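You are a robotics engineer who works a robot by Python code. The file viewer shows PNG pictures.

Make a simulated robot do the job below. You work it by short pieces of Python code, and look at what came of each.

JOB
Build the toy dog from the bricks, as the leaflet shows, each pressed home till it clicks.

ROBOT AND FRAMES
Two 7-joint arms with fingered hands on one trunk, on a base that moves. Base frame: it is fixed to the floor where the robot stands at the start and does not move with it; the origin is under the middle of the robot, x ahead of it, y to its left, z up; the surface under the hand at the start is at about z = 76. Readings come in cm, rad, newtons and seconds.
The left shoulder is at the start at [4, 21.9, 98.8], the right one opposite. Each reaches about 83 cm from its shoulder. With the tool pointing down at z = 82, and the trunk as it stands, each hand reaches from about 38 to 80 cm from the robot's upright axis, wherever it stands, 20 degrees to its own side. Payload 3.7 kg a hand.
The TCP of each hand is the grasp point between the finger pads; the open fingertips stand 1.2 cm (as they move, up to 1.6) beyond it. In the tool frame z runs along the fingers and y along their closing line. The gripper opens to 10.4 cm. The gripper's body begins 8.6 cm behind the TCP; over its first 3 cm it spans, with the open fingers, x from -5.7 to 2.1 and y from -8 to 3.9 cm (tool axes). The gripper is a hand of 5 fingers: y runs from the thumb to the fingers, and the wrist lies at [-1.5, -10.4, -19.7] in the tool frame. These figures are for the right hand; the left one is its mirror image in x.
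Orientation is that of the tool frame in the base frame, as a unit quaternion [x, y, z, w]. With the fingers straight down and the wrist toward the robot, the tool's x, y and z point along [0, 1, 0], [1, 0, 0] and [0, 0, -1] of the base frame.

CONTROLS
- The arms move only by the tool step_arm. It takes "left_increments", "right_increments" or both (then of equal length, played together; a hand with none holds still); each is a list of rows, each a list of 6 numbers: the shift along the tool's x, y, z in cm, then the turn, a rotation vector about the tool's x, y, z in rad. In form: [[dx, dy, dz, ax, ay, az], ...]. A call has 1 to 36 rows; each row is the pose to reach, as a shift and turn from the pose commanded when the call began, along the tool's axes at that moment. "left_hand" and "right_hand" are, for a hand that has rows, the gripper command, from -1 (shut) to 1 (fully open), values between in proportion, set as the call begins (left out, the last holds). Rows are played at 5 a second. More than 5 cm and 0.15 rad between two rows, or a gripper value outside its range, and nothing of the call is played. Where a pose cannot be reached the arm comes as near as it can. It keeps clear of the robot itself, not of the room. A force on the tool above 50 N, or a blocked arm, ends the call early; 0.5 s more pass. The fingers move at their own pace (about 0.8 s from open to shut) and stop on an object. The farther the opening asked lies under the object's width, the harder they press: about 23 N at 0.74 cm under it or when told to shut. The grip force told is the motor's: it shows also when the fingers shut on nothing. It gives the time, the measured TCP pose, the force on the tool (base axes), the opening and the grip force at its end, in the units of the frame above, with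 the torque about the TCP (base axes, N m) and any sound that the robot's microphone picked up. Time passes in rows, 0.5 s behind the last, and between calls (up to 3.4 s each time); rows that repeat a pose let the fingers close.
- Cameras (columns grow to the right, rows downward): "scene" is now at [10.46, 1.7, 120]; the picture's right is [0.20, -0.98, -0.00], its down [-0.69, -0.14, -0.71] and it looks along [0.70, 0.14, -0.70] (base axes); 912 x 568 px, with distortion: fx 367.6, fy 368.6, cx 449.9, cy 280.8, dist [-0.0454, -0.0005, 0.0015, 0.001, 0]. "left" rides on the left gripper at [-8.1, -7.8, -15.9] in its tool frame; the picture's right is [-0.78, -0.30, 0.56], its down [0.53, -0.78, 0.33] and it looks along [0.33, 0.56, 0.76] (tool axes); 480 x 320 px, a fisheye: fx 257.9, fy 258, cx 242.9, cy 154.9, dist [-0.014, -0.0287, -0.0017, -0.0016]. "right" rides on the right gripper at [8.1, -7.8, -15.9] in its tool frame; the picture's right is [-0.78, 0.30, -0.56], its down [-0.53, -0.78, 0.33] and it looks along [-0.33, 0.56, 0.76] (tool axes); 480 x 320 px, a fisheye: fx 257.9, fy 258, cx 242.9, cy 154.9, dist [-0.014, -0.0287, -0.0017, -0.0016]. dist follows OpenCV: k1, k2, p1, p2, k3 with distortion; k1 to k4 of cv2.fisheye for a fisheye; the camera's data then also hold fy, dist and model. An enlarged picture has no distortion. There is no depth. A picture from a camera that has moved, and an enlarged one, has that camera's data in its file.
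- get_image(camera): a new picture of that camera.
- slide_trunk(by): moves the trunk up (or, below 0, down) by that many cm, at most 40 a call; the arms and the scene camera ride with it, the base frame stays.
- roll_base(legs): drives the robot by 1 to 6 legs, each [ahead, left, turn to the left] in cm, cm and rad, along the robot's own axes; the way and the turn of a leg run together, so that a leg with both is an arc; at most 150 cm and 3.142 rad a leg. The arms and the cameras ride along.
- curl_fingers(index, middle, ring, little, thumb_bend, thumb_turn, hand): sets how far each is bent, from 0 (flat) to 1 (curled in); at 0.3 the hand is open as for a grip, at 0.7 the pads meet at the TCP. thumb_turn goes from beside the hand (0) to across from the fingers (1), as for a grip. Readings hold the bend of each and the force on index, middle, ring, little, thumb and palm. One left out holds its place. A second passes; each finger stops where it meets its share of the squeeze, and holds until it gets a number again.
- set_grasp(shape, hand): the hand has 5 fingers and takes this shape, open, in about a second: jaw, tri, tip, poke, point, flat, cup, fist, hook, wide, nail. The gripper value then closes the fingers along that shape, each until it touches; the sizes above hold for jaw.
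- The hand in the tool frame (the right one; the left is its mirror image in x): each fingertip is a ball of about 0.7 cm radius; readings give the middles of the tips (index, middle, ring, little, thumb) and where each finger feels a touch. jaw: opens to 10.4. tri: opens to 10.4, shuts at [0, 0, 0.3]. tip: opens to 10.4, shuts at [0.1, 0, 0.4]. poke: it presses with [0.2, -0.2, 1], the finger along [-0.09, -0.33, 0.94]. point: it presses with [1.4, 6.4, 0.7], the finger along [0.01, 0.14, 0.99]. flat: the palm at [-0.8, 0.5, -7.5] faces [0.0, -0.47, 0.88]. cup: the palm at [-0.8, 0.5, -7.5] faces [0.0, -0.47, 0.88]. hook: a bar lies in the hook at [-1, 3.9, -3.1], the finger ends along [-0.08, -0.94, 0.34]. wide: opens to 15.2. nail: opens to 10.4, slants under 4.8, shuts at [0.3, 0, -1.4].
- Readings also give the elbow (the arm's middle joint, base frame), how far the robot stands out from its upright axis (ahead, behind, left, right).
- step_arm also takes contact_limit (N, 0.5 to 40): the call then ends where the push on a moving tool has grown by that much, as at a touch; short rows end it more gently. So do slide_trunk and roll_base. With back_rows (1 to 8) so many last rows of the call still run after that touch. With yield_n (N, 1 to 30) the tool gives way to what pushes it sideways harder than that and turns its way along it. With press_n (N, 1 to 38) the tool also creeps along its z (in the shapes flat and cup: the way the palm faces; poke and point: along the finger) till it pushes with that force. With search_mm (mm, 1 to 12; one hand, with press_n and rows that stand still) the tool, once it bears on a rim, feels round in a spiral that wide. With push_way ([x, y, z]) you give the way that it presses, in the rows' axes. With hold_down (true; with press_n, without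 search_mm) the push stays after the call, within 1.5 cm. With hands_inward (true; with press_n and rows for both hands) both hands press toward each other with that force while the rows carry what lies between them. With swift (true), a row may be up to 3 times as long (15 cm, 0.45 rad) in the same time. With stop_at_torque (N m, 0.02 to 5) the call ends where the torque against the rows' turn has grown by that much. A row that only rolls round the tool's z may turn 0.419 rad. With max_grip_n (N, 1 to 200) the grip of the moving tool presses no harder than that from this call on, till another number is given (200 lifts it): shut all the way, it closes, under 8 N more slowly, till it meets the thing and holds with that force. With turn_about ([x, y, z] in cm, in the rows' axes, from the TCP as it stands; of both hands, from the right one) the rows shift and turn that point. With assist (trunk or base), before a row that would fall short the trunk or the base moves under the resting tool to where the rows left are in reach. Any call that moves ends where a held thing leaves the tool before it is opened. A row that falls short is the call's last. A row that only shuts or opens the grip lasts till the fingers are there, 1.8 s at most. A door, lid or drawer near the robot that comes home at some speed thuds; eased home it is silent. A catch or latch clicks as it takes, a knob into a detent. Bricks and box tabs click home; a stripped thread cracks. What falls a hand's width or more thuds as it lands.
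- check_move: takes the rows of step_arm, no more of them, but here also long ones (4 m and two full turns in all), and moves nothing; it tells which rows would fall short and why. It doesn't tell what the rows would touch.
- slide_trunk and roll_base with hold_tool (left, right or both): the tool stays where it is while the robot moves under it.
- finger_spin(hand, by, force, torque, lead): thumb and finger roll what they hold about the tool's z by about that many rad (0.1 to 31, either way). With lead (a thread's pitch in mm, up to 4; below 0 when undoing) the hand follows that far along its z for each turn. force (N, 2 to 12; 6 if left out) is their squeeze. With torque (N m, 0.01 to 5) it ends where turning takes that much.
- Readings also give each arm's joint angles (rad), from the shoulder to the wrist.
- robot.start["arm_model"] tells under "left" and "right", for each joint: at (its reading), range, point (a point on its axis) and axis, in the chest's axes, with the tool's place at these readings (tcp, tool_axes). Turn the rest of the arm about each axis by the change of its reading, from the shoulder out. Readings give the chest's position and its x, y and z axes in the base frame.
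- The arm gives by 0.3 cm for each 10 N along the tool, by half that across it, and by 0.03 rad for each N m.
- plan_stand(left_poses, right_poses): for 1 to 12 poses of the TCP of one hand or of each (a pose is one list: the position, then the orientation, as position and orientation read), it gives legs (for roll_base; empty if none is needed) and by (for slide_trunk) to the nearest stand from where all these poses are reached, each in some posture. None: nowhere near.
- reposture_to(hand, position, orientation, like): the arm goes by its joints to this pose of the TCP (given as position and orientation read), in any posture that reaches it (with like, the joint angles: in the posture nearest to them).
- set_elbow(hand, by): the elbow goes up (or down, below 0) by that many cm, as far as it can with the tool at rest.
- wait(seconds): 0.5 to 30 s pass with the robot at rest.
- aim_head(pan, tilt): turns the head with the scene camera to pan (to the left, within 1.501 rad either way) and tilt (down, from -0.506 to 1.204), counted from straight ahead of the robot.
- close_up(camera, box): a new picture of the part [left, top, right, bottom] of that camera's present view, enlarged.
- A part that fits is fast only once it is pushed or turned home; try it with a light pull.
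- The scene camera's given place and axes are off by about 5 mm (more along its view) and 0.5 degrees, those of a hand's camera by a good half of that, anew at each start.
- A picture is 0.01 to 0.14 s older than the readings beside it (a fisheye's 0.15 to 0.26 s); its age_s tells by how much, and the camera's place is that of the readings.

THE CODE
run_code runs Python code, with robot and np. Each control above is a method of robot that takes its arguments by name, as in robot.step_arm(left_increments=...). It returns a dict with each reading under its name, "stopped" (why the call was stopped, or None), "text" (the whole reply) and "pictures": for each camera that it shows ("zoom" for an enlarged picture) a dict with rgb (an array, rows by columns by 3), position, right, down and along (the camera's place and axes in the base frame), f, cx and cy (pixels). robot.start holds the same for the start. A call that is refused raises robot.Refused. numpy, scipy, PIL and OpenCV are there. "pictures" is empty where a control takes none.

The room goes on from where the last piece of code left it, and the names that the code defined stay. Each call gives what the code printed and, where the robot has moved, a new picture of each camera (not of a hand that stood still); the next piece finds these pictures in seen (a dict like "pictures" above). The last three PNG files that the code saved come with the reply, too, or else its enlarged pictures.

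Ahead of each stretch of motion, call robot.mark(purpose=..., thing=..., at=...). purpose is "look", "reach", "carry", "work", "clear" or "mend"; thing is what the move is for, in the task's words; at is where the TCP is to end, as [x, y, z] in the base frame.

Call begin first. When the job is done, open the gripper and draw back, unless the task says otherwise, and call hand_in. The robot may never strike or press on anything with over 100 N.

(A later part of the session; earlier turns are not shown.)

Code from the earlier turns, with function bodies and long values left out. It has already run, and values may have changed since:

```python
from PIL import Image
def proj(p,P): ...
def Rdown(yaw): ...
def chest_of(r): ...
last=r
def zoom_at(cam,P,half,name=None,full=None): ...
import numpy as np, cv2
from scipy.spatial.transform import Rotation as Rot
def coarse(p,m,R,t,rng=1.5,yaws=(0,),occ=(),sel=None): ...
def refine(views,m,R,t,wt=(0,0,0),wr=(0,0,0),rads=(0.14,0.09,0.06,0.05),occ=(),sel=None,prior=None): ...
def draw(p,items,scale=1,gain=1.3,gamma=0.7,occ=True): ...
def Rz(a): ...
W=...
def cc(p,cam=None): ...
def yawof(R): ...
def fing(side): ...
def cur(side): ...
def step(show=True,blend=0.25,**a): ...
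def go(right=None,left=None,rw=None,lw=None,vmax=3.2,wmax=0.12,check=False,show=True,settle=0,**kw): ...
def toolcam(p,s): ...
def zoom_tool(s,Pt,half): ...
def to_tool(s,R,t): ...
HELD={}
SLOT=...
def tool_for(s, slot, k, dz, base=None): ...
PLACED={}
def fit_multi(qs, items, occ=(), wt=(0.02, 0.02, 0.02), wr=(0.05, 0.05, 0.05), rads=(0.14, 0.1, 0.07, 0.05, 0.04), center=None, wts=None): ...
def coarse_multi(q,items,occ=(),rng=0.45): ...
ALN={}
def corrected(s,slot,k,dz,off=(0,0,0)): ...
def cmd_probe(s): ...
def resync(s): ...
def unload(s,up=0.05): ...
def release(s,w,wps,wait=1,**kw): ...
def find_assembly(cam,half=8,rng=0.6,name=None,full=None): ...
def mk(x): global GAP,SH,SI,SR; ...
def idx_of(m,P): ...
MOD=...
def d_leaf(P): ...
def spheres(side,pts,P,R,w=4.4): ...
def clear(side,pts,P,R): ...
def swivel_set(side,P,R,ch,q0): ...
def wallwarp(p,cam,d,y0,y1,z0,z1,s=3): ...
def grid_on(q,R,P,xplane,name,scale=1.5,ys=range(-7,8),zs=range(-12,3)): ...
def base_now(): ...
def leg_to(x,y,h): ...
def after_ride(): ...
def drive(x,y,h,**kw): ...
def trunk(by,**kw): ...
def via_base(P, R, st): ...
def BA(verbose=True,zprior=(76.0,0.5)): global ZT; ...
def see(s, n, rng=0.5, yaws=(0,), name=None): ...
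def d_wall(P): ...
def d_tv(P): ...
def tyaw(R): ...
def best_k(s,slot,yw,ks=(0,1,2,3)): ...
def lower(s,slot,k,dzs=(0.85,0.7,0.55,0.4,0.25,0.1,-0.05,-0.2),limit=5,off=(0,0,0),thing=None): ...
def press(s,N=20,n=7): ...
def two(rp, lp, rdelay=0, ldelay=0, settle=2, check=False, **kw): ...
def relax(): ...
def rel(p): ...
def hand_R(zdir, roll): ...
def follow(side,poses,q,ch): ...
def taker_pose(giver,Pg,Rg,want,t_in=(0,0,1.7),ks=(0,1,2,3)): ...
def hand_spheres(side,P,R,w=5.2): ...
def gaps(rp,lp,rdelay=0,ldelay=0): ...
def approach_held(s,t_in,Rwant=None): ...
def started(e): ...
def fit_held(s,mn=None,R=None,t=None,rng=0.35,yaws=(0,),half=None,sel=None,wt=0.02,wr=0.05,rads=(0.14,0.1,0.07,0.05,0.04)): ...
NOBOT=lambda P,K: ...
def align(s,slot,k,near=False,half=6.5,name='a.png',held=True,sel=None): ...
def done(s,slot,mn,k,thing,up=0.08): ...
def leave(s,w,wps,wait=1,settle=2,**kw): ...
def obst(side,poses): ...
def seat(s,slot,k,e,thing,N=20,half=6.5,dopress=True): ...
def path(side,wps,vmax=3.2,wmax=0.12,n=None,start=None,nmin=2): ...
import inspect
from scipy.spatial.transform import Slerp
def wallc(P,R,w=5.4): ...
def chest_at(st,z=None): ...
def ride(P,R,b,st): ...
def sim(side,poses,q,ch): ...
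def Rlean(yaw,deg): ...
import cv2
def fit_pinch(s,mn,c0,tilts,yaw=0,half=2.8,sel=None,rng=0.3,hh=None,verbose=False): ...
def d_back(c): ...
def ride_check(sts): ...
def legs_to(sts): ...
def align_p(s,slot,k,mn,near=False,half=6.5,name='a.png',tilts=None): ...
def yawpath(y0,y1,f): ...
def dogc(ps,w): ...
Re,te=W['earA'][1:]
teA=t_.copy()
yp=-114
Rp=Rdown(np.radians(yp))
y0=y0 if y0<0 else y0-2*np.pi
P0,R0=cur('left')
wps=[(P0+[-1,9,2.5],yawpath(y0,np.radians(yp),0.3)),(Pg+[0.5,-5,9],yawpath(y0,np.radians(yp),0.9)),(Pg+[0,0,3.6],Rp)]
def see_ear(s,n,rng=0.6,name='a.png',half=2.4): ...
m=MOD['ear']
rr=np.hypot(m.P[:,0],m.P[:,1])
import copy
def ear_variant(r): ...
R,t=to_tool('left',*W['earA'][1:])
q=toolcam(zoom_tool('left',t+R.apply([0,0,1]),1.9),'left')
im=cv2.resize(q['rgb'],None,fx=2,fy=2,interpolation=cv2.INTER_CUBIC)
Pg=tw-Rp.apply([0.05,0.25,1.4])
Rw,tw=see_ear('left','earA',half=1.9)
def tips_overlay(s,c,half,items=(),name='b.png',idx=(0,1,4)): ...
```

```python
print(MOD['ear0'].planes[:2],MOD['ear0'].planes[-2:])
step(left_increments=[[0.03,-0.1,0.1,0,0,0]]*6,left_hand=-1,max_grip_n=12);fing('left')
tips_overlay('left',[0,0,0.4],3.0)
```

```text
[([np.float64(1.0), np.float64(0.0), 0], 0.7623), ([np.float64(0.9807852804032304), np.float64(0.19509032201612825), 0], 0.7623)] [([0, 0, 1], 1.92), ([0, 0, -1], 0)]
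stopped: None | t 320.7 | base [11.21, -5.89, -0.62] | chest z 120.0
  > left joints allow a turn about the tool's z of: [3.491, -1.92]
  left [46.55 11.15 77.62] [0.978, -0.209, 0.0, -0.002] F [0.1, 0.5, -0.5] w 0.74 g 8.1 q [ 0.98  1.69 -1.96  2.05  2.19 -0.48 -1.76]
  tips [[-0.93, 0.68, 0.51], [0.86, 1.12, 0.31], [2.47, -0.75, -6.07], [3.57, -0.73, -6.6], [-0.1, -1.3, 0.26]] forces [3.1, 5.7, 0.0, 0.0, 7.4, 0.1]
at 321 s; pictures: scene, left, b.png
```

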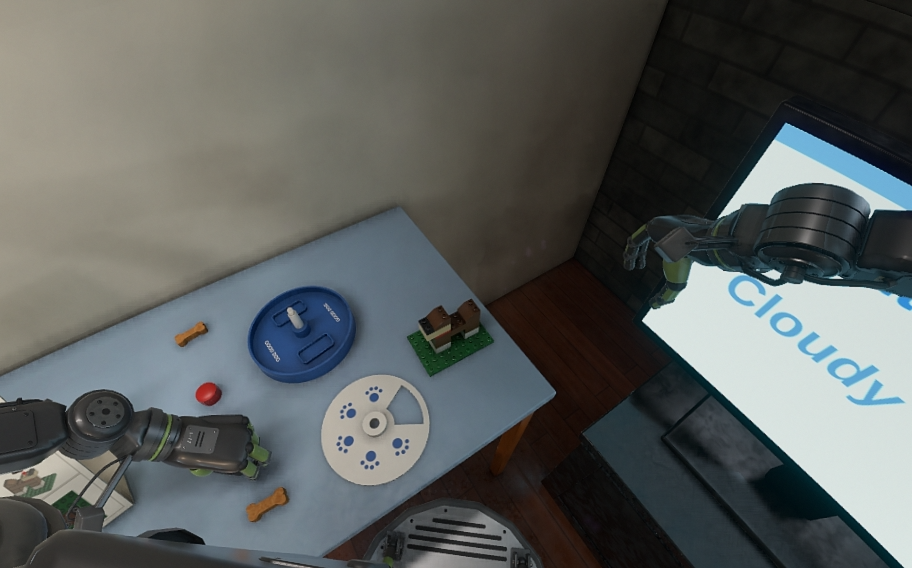

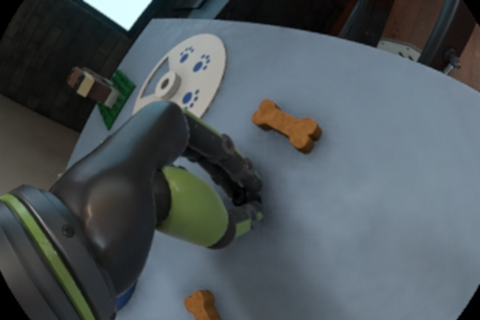

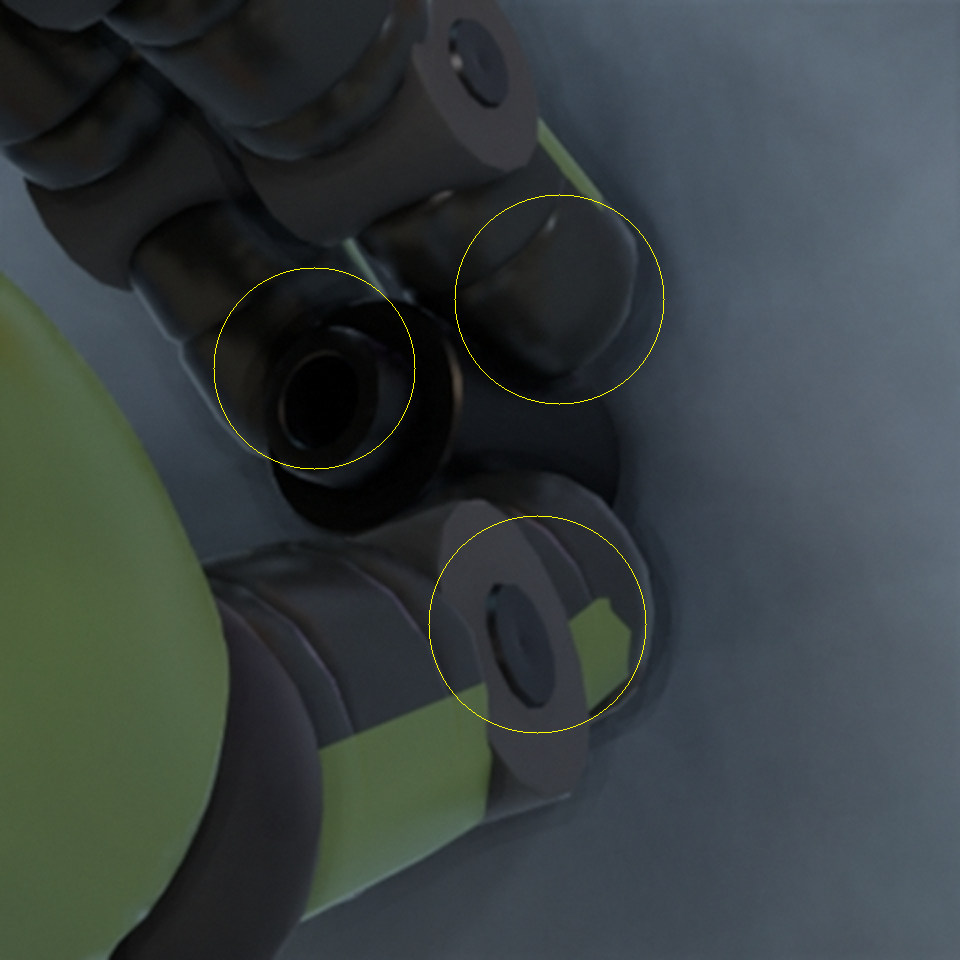

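```python
def ear_variant(r):
    e_=copy.deepcopy(MOD['ear0']);rr=np.hypot(e_.P[:,0],e_.P[:,1]);big=rr>0.7;e_.P[big,:2]*=r/0.77
    e_.planes=[(n,d*r/0.77 if n[2]==0 else d) for n,d in e_.planes]
    for a in('N','D'): pass
    return e_
print(np.shape(MOD['ear0'].N),np.shape(MOD['ear0'].D),MOD['ear0'].D[:3])
MOD['ear']=ear_variant(0.745)
if np.shape(MOD['ear'].D)==(34,): MOD['ear'].D=MOD['ear'].D.copy();MOD['ear'].D[:32]*=0.745/0.77
Rb,tb=W['base'][1:]
robot.mark(purpose='carry',thing='black round brick (first ear)',at=(tb+Rb.apply(SLOT['ear2'])+[0,0,1.45]).tolist())
P0,R0=cur('left');go(left=[(P0+[0,0,3.5],R0)],vmax=1.2);fing('left')
Rup=Rot.from_rotvec([np.pi,0,0])
def big(q,items,name,f=2,g=0.55):
    im=cv2.resize(np.clip((q['rgb']/255.)**g*255,0,255).astype(np.uint8),None,fx=f,fy=f,interpolation=cv2.INTER_CUBIC)
    for (m,R,t),col in zip(items,[(255,0,0),(0,255,255),(255,255,0)]*5):
        Pw=R.apply(m.P)+t
        for u,v in proj(q,Pw): cv2.circle(im,(int(round((u+.5)*f-.5)),int(round((v+.5)*f-.5))),1,col,-1)
    Image.fromarray(im).save(name)
q=toolcam(zoom_tool('left',np.array([0.1,0.15,0.3]),1.8),'left')
m=MOD['ear'];R1,t1,sc=coarse(q,m,Rup,np.array([0.12,0.15,1.45]),0.3,(0,));R1,t1,inf=refine([q],m,R1,t1,wt=(.03,.03,.3),wr=(.05,.05,8),rads=(0.1,0.07,0.05,0.04))
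print(t1,R1.apply([0,0,1]),inf);big(q,[(m,R1,t1)],'a.png');big(q,[],'b.png')
```

```text
(34, 3) (34,) [0.76 0.76 0.76]
stopped: None | t 322.1 | base [11.21, -5.89, -0.62] | chest z 120.0
  > left joints allow a turn about the tool's z of: [3.316, -1.571]
  left [46.47 11.24 81.15] [0.978, -0.209, 0.0, -0.002] F [0.0, 0.9, 0.0] w 0.81 g 9.7 q [ 0.99  1.78 -1.87  2.14  2.12 -0.56 -1.66]
  tips [[-0.84, 0.73, 0.4], [0.78, 1.03, 0.4], [2.53, -0.52, -6.6], [3.71, -0.57, -7.01], [-0.12, -1.26, 0.17]] forces [4.7, 7.0, 0.0, 0.1, 8.0, 0.0]
[0.22 0.2  1.51] [-0.03 -0.03 -1.  ] {'n': 46, 'inl': 36, 'med': 0.009095688055277733}
at 322 s; pictures: scene, left, a.png, b.png
```

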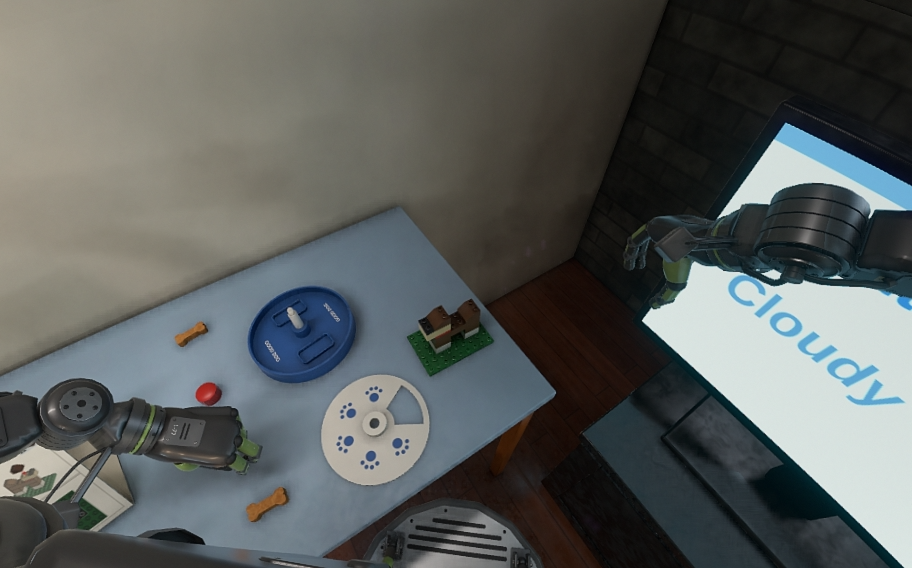

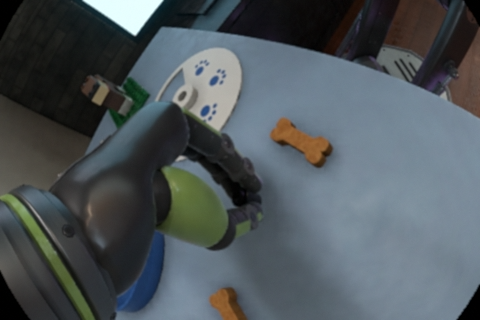

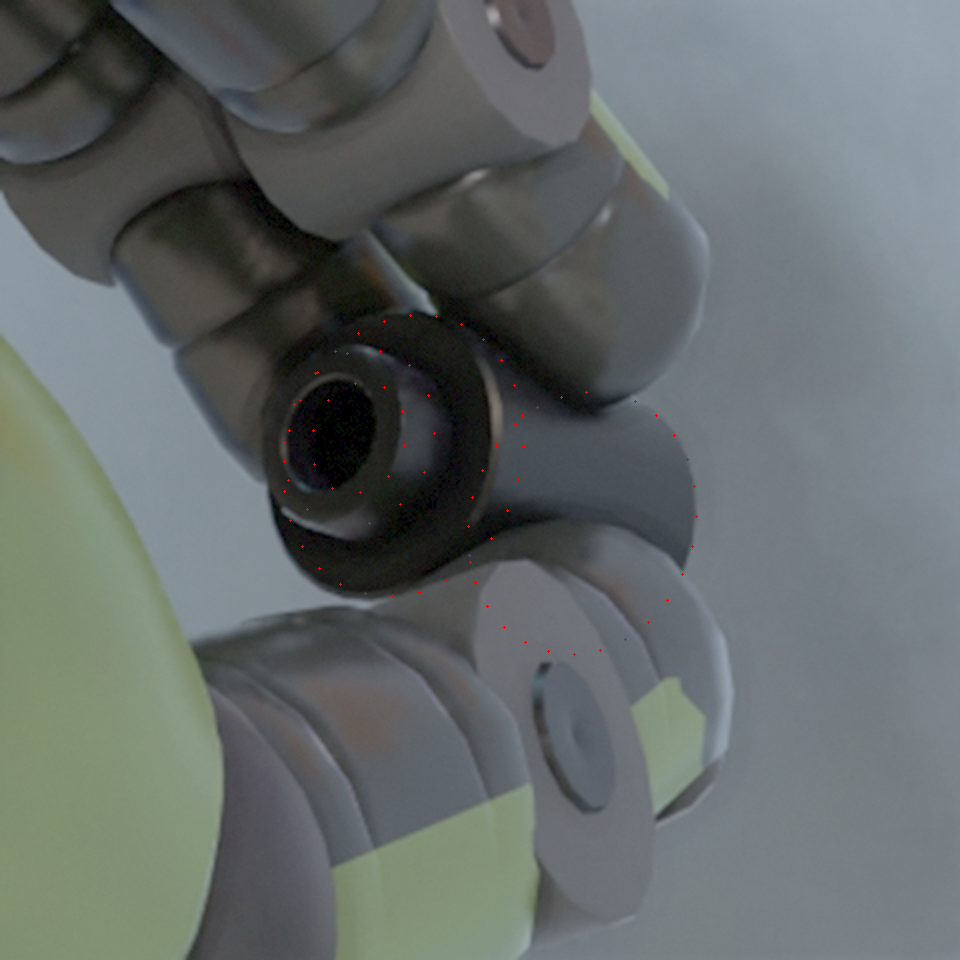

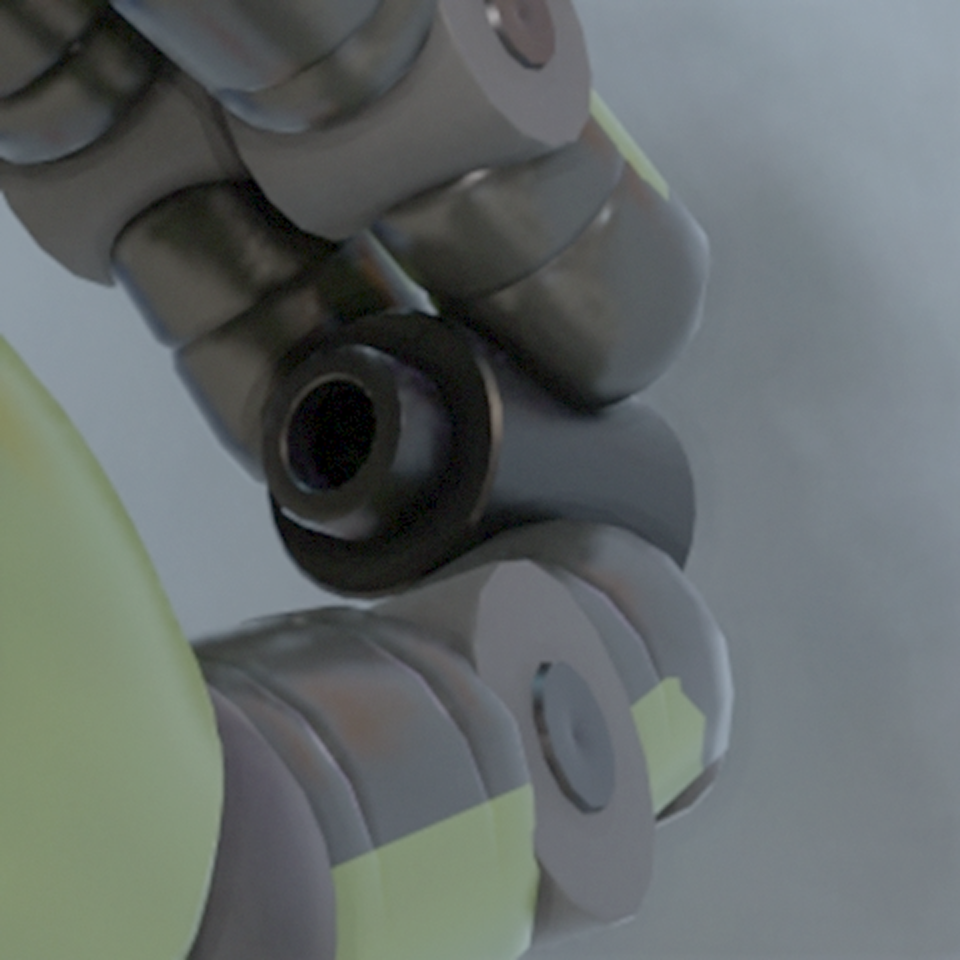

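```python
def set_ear_yaw(s,slot,yw):
    mn,R,t=HELD[s];d=yw-tyaw(tool_for(s,slot,0,1)[1]);HELD[s]=(mn,R*Rz(-d),t)
def fit_ear(s,rng=0.15,name='h.png',wz=0.5,sel=None):
    mn,R,t=HELD[s];m=MOD['ear'];q=toolcam(zoom_tool(s,t+R.apply([0,0,1.15]),1.8),s)
    R1,t1,sc=coarse(q,m,R,t,rng,(0,),sel=sel);R1,t1,inf=refine([q],m,R1,t1,wt=(.03,.03,wz),wr=(.1,.1,8),rads=(0.1,0.07,0.05,0.04),sel=sel)
    HELD[s]=(mn,R1,t1);print('ear',t1,'axis',np.round(R1.apply([0,0,1]),3),inf);big(q,[(m,R1,t1)],name)
HELD['left']=('ear',R1,t1)
Rb_,tb_,_=find_assembly('scene');W['base']=('base',Rz(yawof(Rb_)),np.array([tb_[0],tb_[1]+0.1,76.08]))
set_ear_yaw('left','ear2',np.radians(-104))
P1,R1_=tool_for('left','ear2',0,1.4);print(P1,np.degrees(tyaw(R1_)),R1_.apply([0,0,1]))
P0,R0=cur('left');sl=Slerp([0,1],Rot.concatenate([R0,R1_]))
wps=[(P0+[1,-8,7],sl(0.3)),(P1+[-0.8,7,2.8],sl(0.9)),(P1+[0,0.5,1.0],R1_),(P1,R1_)]
ps=path('left',wps,vmax=2.8);print(len(ps),obst('left',ps),sim('left',ps,np.array(last['left_joint angles']),chest_of(last)))
r=go(left=wps,vmax=2.8,check=True)
if 'every row is in reach' in r['text']:
    go(left=wps,vmax=2.8,settle=2);fing('left')
    fit_ear('left');e,er=align('left','ear2',0,held=False)
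```

```text
scene base [ 51.89 -28.62  76.17] 91.16 {'n': 2076, 'inl': 1747, 'med': 0.0099}
[ 52.52 -26.7   89.84] -103.99999999999999 [-0.02  0.03 -1.  ]
17 {'spindle': 17.0, 'leaf': 12.6, 'wall': 27.2, 'tv': 36.8, 'table': 8.6, 'dog': 4.7} (array([ 1.27,  0.72, -1.5 ,  1.77,  1.46, -0.88, -0.19]), {'spindle': 15.8, 'leaf': 12.2, 'wall': 27.2, 'tv': 35.8, 'margin': 0.2, 'err': 0.0, 'dq': np.float64(0.16)}, array([ 58.,  12., 113.]))
17 rows; ['every row is in reach']
stopped: None | t 326.6 | base [11.21, -5.89, -0.62] | chest z 119.89
  > left joints allow a turn about the tool's z of: [2.793, -2.967]
  left [ 52.46 -26.73  89.74] [0.992, -0.123, -0.011, -0.014] F [0.0, 0.5, -0.1] w 0.78 g 11.5 q [ 1.26  0.73 -1.49  1.8   1.44 -0.89 -0.17]
  tips [[-0.96, 0.69, 0.3], [0.93, 1.07, 0.37], [2.53, -0.52, -6.6], [3.71, -0.57, -7.01], [-0.09, -1.18, 0.12]] forces [3.9, 7.9, 0.0, 0.0, 10.1, 0.1]
ear [0.18 0.18 1.44] axis [ 0.04  0.02 -1.  ] {'n': 55, 'inl': 48, 'med': 0.007832057808931193}
assembly {'n': 1884, 'inl': 1355, 'med': 0.0148} base in world [ 51.71 -28.7   76.16] axis [0.01 0.   1.  ] 91.23
brick minus slot (dog frame) [ 0.19 -0.01  1.38] rot deg [ 2.55 -3.55 -0.07]
at 327 s; pictures: scene, left, h.png, a.png
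```

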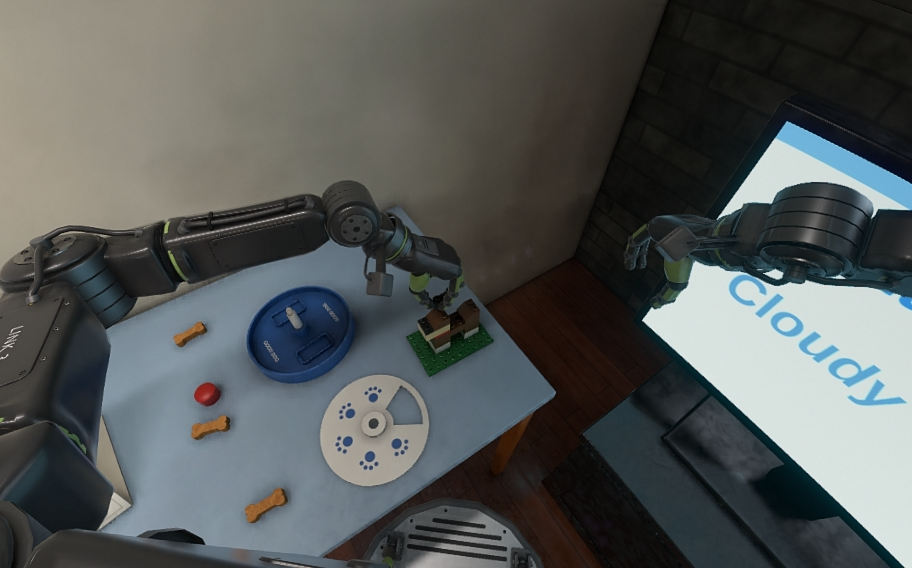

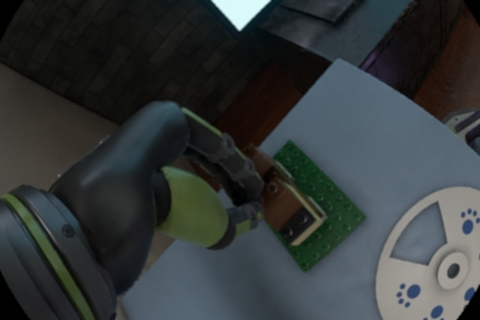

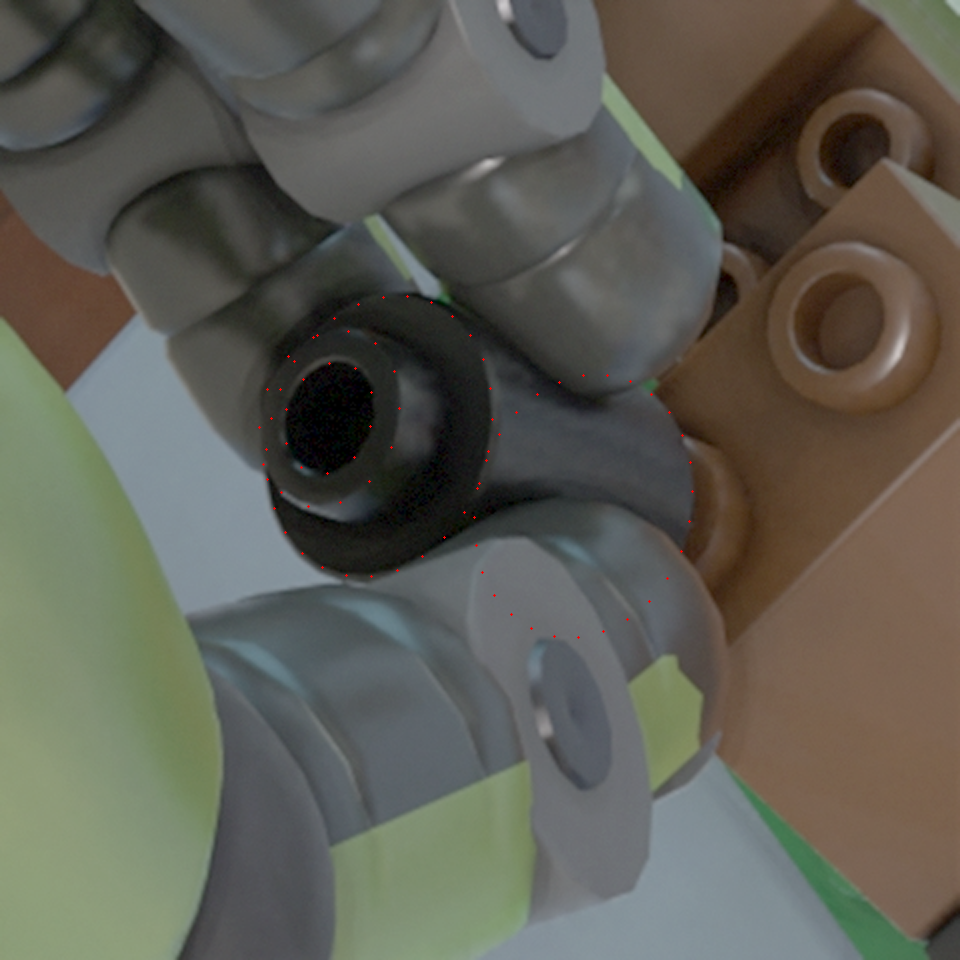

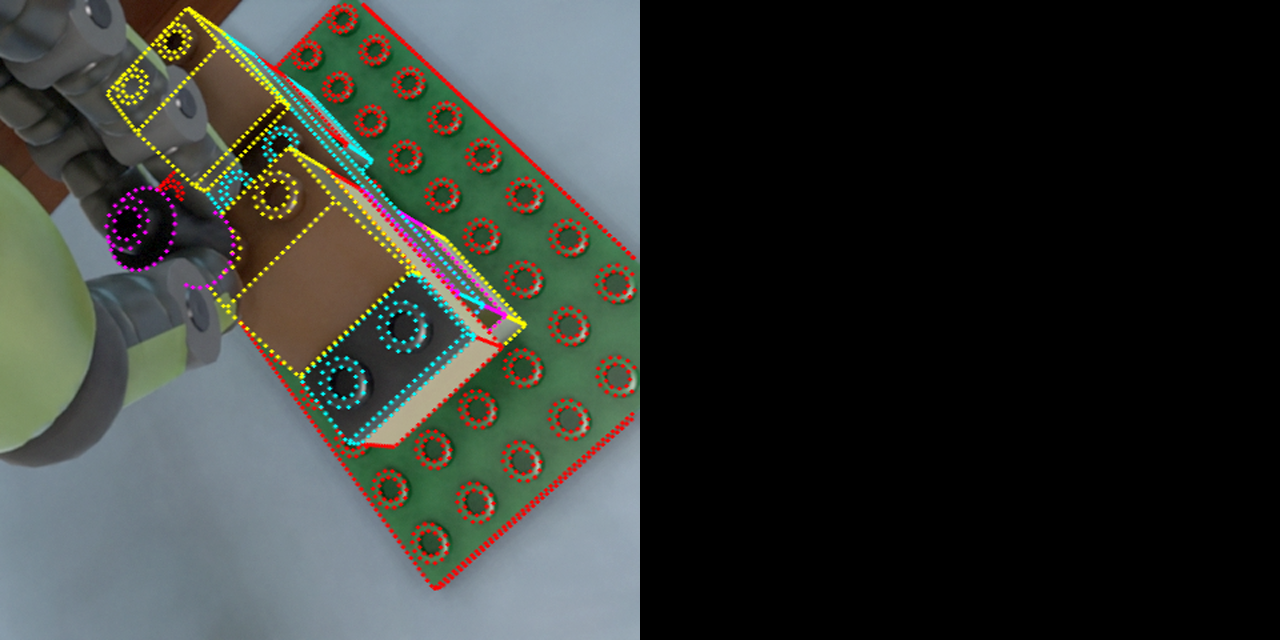

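```python
def views_ear(s,slot,names=('s.png','r.png'),half=2.6):
    tb,Rb=ALN[s];Pc,Rc=cur(s);mn,Rh,th=HELD[s];out=[]
    for cam,nm in zip(('scene','right'),names):
        Rb0,tb0=W['base'][1:]
        try:
            Rb2,tb2,qa=find_assembly(cam,rng=1.0)
            q=cc(zoom_at(cam,tb2+Rb2.apply(np.array(SLOT[slot])+[0,0,1.2]),half))
            # the ear as the left camera puts it, relative to the dog
            Rl=Rb.inv()*Rc*Rh;tl=Rb.inv().apply(Pc+Rc.apply(th)-tb)
            its=[(MOD['ear'],Rb2*Rl,tb2+Rb2.apply(tl)),(MOD['slope'],Rb2,tb2+Rb2.apply(SLOT['head']))]
            big(q,its,nm,f=1.5 if cam=='scene' else 2);out.append((q,Rb2,tb2))
        except Exception as ex: print(cam,ex)
    return out
V=views_ear('left','ear2')
```

```text
scene base [ 51.85 -28.61  76.22] 91.16 {'n': 2054, 'inl': 1737, 'med': 0.01}
right base [ 51.95 -28.54  76.12] 91.39 {'n': 2309, 'inl': 530, 'med': 0.0651}
at 327 s; pictures: s.png, r.png
```

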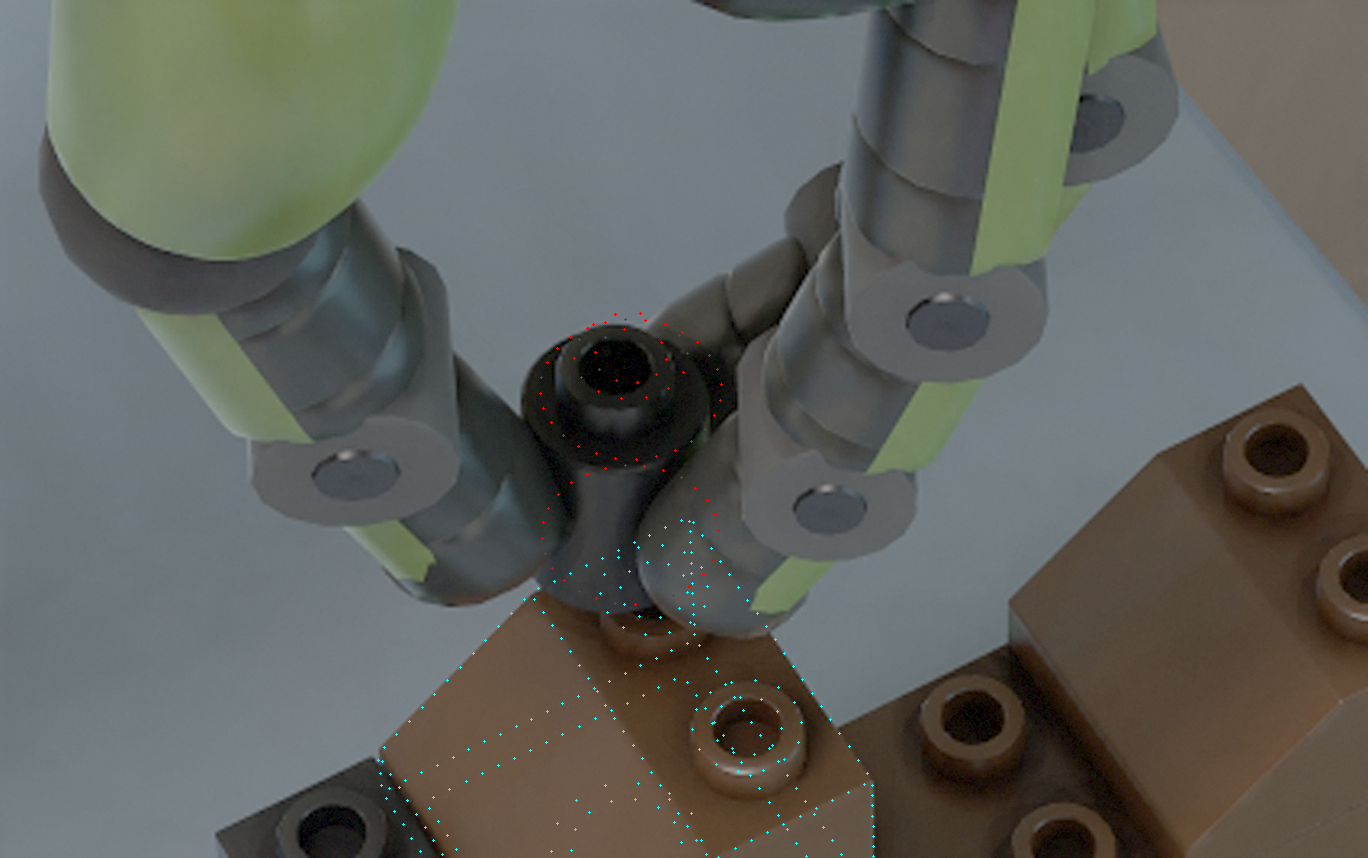

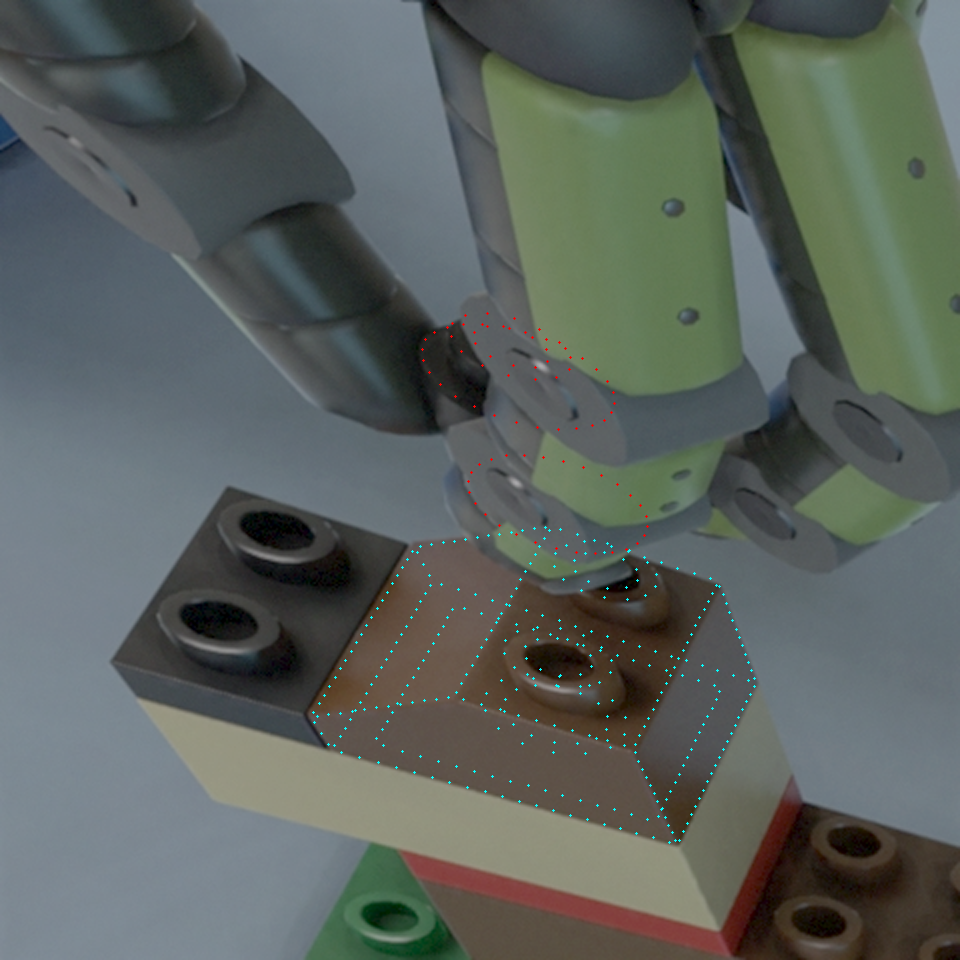

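```python
def cam_in(q,R,t):
    o=dict(q);Ri=R.inv();o['position']=Ri.apply(np.array(q['position'])-t)
    for a in('right','down','along'): o[a]=Ri.apply(q[a])
    return o
def align_ear(s,slot,near=False,first=True):
    if first: fit_ear(s,sel=NOBOT if near else None)
    e,er=align(s,slot,0,held=False)
    tb,Rb=ALN[s];Pc,Rc=cur(s);mn,Rh,th=HELD[s];m=MOD['ear']
    RbT,tbT=Rc.inv()*Rb,Rc.inv().apply(tb-Pc)
    qL=cam_in(toolcam(zoom_tool(s,th+Rh.apply([0,0,1.15]),1.8),s),RbT,tbT)
    Rb2,tb2,_=find_assembly('scene')
    qS=cam_in(cc(zoom_at('scene',tb2+Rb2.apply(np.array(SLOT[slot])+[0,0,1+e[2]]),2.4)),Rb2,tb2)
    R=RbT.inv()*Rh;t=RbT.inv().apply(th-tbT)
    # slide along the hand camera's ray to where the scene view fits best
    ray=t+[0,0,1.9]-qL['position'];ray/=np.linalg.norm(ray);out=[]
    for d in(-0.4,-0.25,-0.12,0,0.12,0.25,0.4):
        R1,t1,inf=refine([qL,qS],m,R,t+ray*d,wt=(.02,.02,.02),wr=(.05,.05,8),rads=(0.1,0.07,0.05,0.04),sel=NOBOT if near else None)
        out.append((inf['inl']-1500*inf['med'],R1,t1,inf))
    _,R1,t1,inf=max(out,key=lambda o:o[0])
    HELD[s]=(mn,RbT*R1,tbT+RbT.apply(t1));e=t1-np.array(SLOT[slot]);ax=R1.apply([0,0,1])
    print('TWO VIEWS: ear minus slot',e,'axis (dog)',np.round(ax,3),inf,'| in tool',HELD[s][2],np.round(HELD[s][1].apply([0,0,1]),3))
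    big(qL,[(m,R1,t1)],'h.png',f=1.4);big(qS,[(m,R1,t1)],'s.png',f=1.2)
    return e,ax
e,ax=align_ear('left','ear2',first=False)
```

```text
assembly {'n': 1874, 'inl': 1350, 'med': 0.0149} base in world [ 51.71 -28.7   76.16] axis [0.01 0.   1.  ] 91.23
brick minus slot (dog frame) [ 0.19 -0.01  1.38] rot deg [ 2.55 -3.55 -0.07]
scene base [ 51.85 -28.61  76.22] 91.16 {'n': 2061, 'inl': 1752, 'med': 0.01}
TWO VIEWS: ear minus slot [0.22 0.   1.43] axis (dog) [-0.06 -0.05  1.  ] {'n': 93, 'inl': 77, 'med': 0.010246668736794053} | in tool [0.15 0.16 1.39] [ 0.04  0.02 -1.  ]
at 327 s; pictures: a.png, h.png, s.png
```

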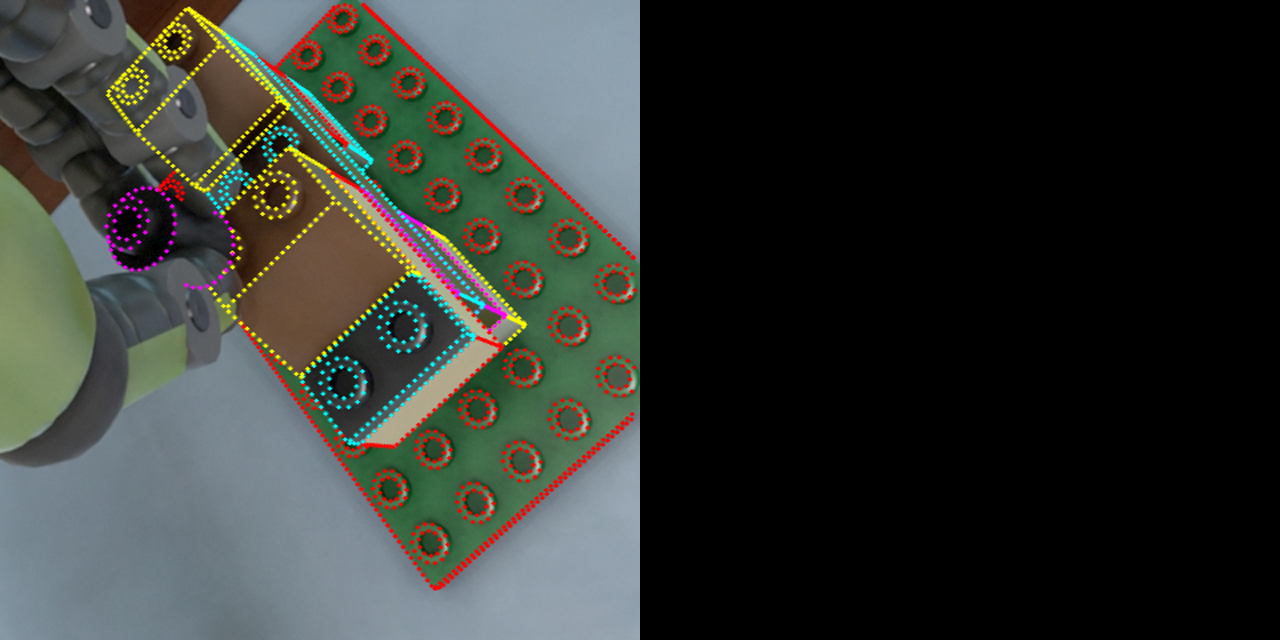

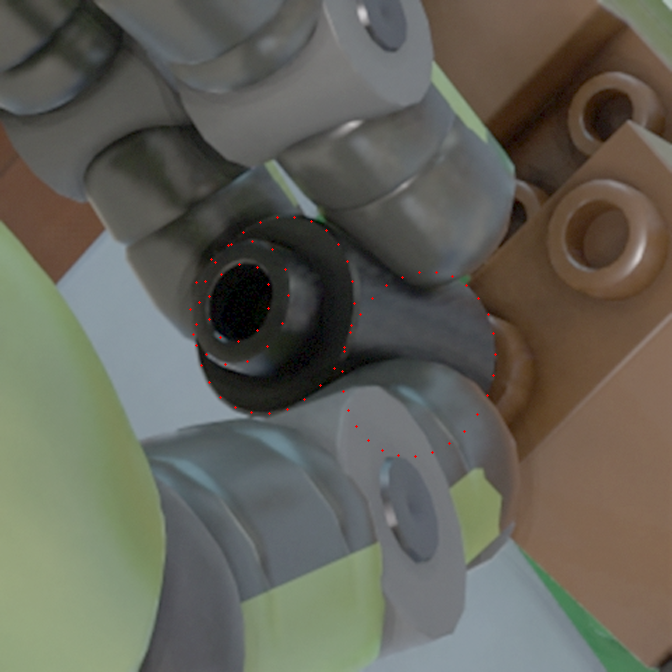

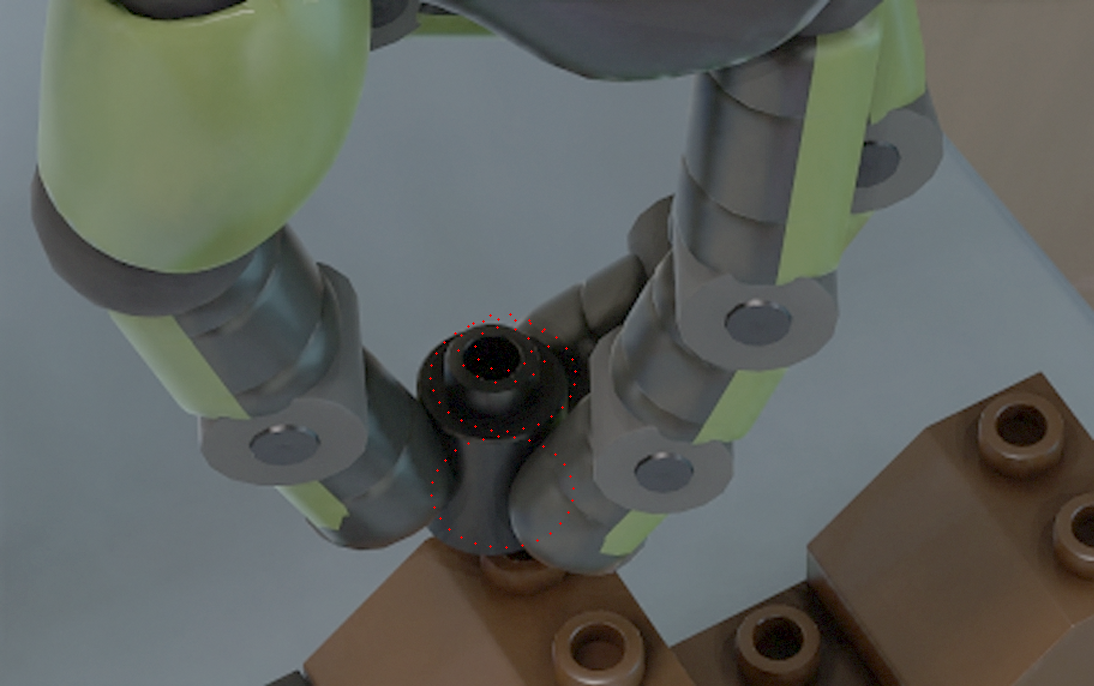

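```python
def local_reg(q,occ=(),slots=('head','black','tan')):
    # q is in the dog frame; refine that frame on the head's own bricks
    I=Rot.identity();its=[(MOD[PLACED[s_][0]],Rz(PLACED[s_][1]*np.pi/2),np.array(SLOT[s_],float)) for s_ in PLACED if s_ in slots or s_.startswith('ear')]
    dR,dt,c,inf=fit_multi([q],its,occ,center=np.array([1.6,0,10.84]),wt=(.05,.05,2),wr=(5,5,5))
    print('  local',dt,np.degrees(dR.as_rotvec()),inf)
    return cam_in(q,dR,c-dR.apply(c)+dt),dR,c-dR.apply(c)+dt
def ray_fit(q,m,R,t,sel):
    R1,t1,sc=coarse(q,m,R,t,0.3,(0,),sel=sel);R1,t1,inf=refine([q],m,R1,t1,wt=(.02,.02,2),wr=(8,8,8),rads=(0.1,0.07,0.05,0.04),sel=sel);return t1,inf
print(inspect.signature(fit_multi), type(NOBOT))
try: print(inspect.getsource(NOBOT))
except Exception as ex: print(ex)
s='left';slot='ear2';tb,Rb=ALN[s];Pc,Rc=cur(s);mn,Rh,th=HELD[s];m=MOD['ear']
RbT,tbT=Rc.inv()*Rb,Rc.inv().apply(tb-Pc);R=RbT.inv()*Rh;t=RbT.inv().apply(th-tbT)
qL=cam_in(toolcam(zoom_tool(s,tbT+RbT.apply([2.4,0,11.2]),3.4),s),RbT,tbT);qL,_,_=local_reg(qL,[(m,R,t)])
Rb2,tb2=V[0][1:]
qS=cam_in(cc(zoom_at('scene',tb2+Rb2.apply([2.4,0,11.5]),3.2)),Rb2,tb2);qS,_,_=local_reg(qS,[(m,R,t)])
hs=(MOD['slope'],Rot.identity(),np.array(SLOT['head'],float))
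tS,inf=ray_fit(qS,m,R,t,NOBOT);print(tS,inf);tL,inf=ray_fit(qL,m,R,t,NOBOT);print(tL,inf)
big(qL,[(m,R,tL),hs],'h.png');big(qS,[(m,R,tS),hs],'s.png',f=1.5)
def meet(o1,p1,o2,p2):
    d1=(p1-o1)/np.linalg.norm(p1-o1);d2=(p2-o2)/np.linalg.norm(p2-o2);a=np.linalg.lstsq(np.c_[d1,-d2],o2-o1,rcond=None)[0];A=o1+a[0]*d1;B=o2+a[1]*d2;return (A+B)/2,np.linalg.norm(A-B)
top=R.apply([0,0,2.1]);c_,gap=meet(qL['position'],tL+top,qS['position'],tS+top);print('ear top',c_,'gap',gap,'bottom minus slot',c_-top-SLOT[slot])
```

```text
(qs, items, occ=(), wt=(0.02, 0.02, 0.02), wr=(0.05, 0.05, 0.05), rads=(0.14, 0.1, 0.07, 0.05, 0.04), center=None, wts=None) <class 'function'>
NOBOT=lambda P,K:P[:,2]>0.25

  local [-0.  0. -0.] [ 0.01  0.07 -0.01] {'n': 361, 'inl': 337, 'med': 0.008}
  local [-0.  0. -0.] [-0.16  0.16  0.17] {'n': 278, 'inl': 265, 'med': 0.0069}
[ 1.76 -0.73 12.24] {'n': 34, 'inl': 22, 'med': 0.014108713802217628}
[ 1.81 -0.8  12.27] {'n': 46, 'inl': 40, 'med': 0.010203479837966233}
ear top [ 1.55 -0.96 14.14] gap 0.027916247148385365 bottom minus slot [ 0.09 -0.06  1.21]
at 327 s; pictures: h.png, s.png
```

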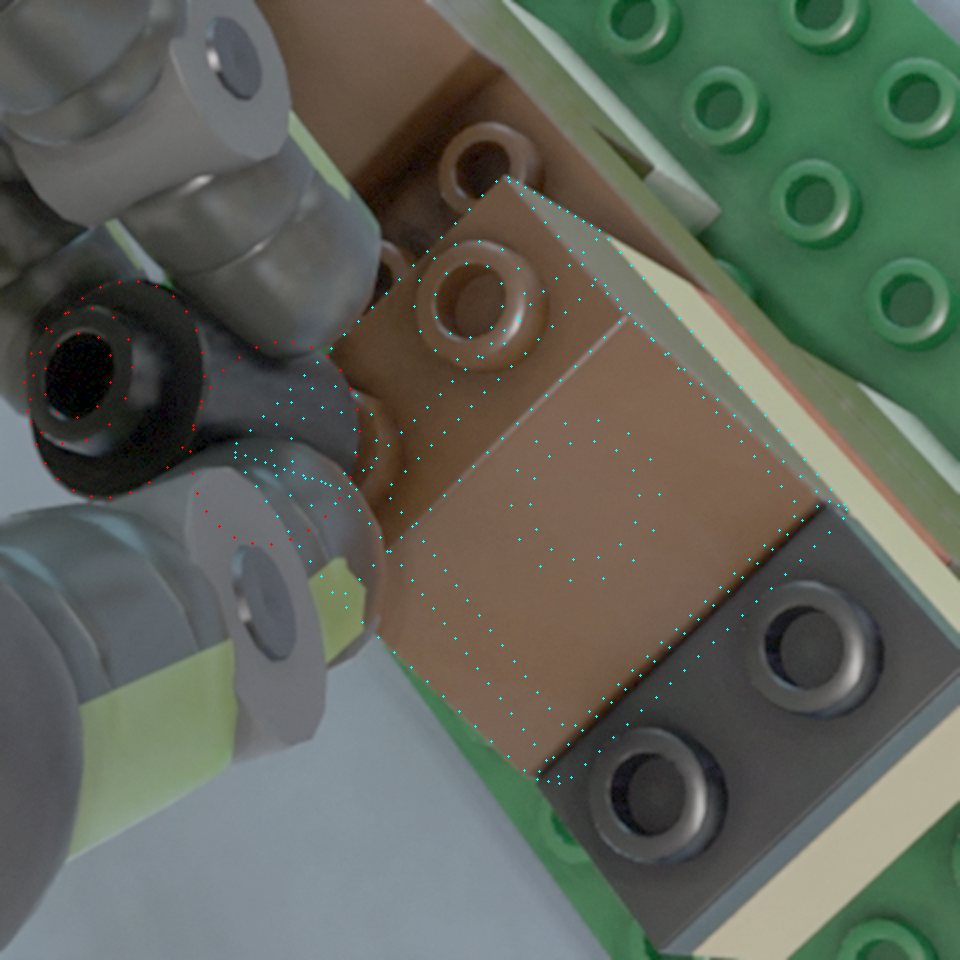

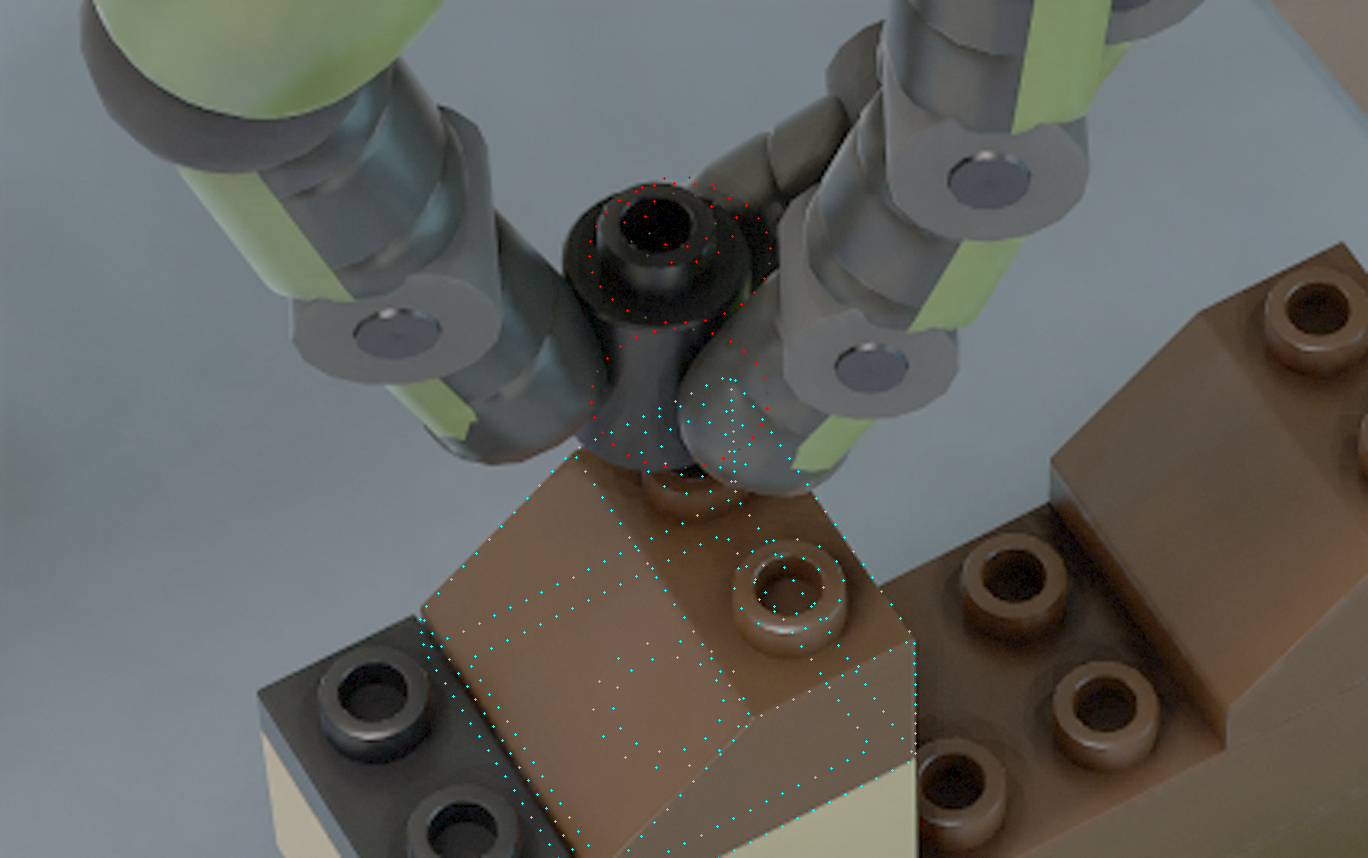

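```python
def rayp(q,u,v,f):
    u=(u+.5)/f-.5;v=(v+.5)/f-.5;return q['position']+np.array(q['along'])+np.array(q['right'])*(u-q['cx'])/q['f']+np.array(q['down'])*(v-q['cy'])/q['f']
ct,gap=meet(qL['position'],tL+R.apply([0,0,2.34]),qS['position'],rayp(qS,656,223,1.5));print('stud top',ct,gap)
c2,gap=meet(qL['position'],tL+R.apply([0,0,1.92]),qS['position'],rayp(qS,657,255,1.5));print('top',c2,gap)
cb,gap=meet(qL['position'],tL,qS['position'],rayp(qS,662,398,1.5));print('bottom',cb,gap, cb-SLOT[slot])
tt=ct-R.apply([0,0,2.34]);print(tt-SLOT[slot],'in tool',tbT+RbT.apply(tt))
big(qS,[(m,R,tt)],'s.png',f=1.5);big(qL,[(m,R,tt)],'h.png')
```

```text
stud top [ 1.84 -0.79 14.83] 0.09146327705740086
top [ 1.85 -0.78 14.39] 0.08759783477104836
bottom [ 1.9  -0.74 12.38] 0.06788729256348264 [0.3  0.06 1.54]
[0.39 0.12 1.65] in tool [-0.01  0.01  1.17]
at 327 s; pictures: s.png, h.png
```

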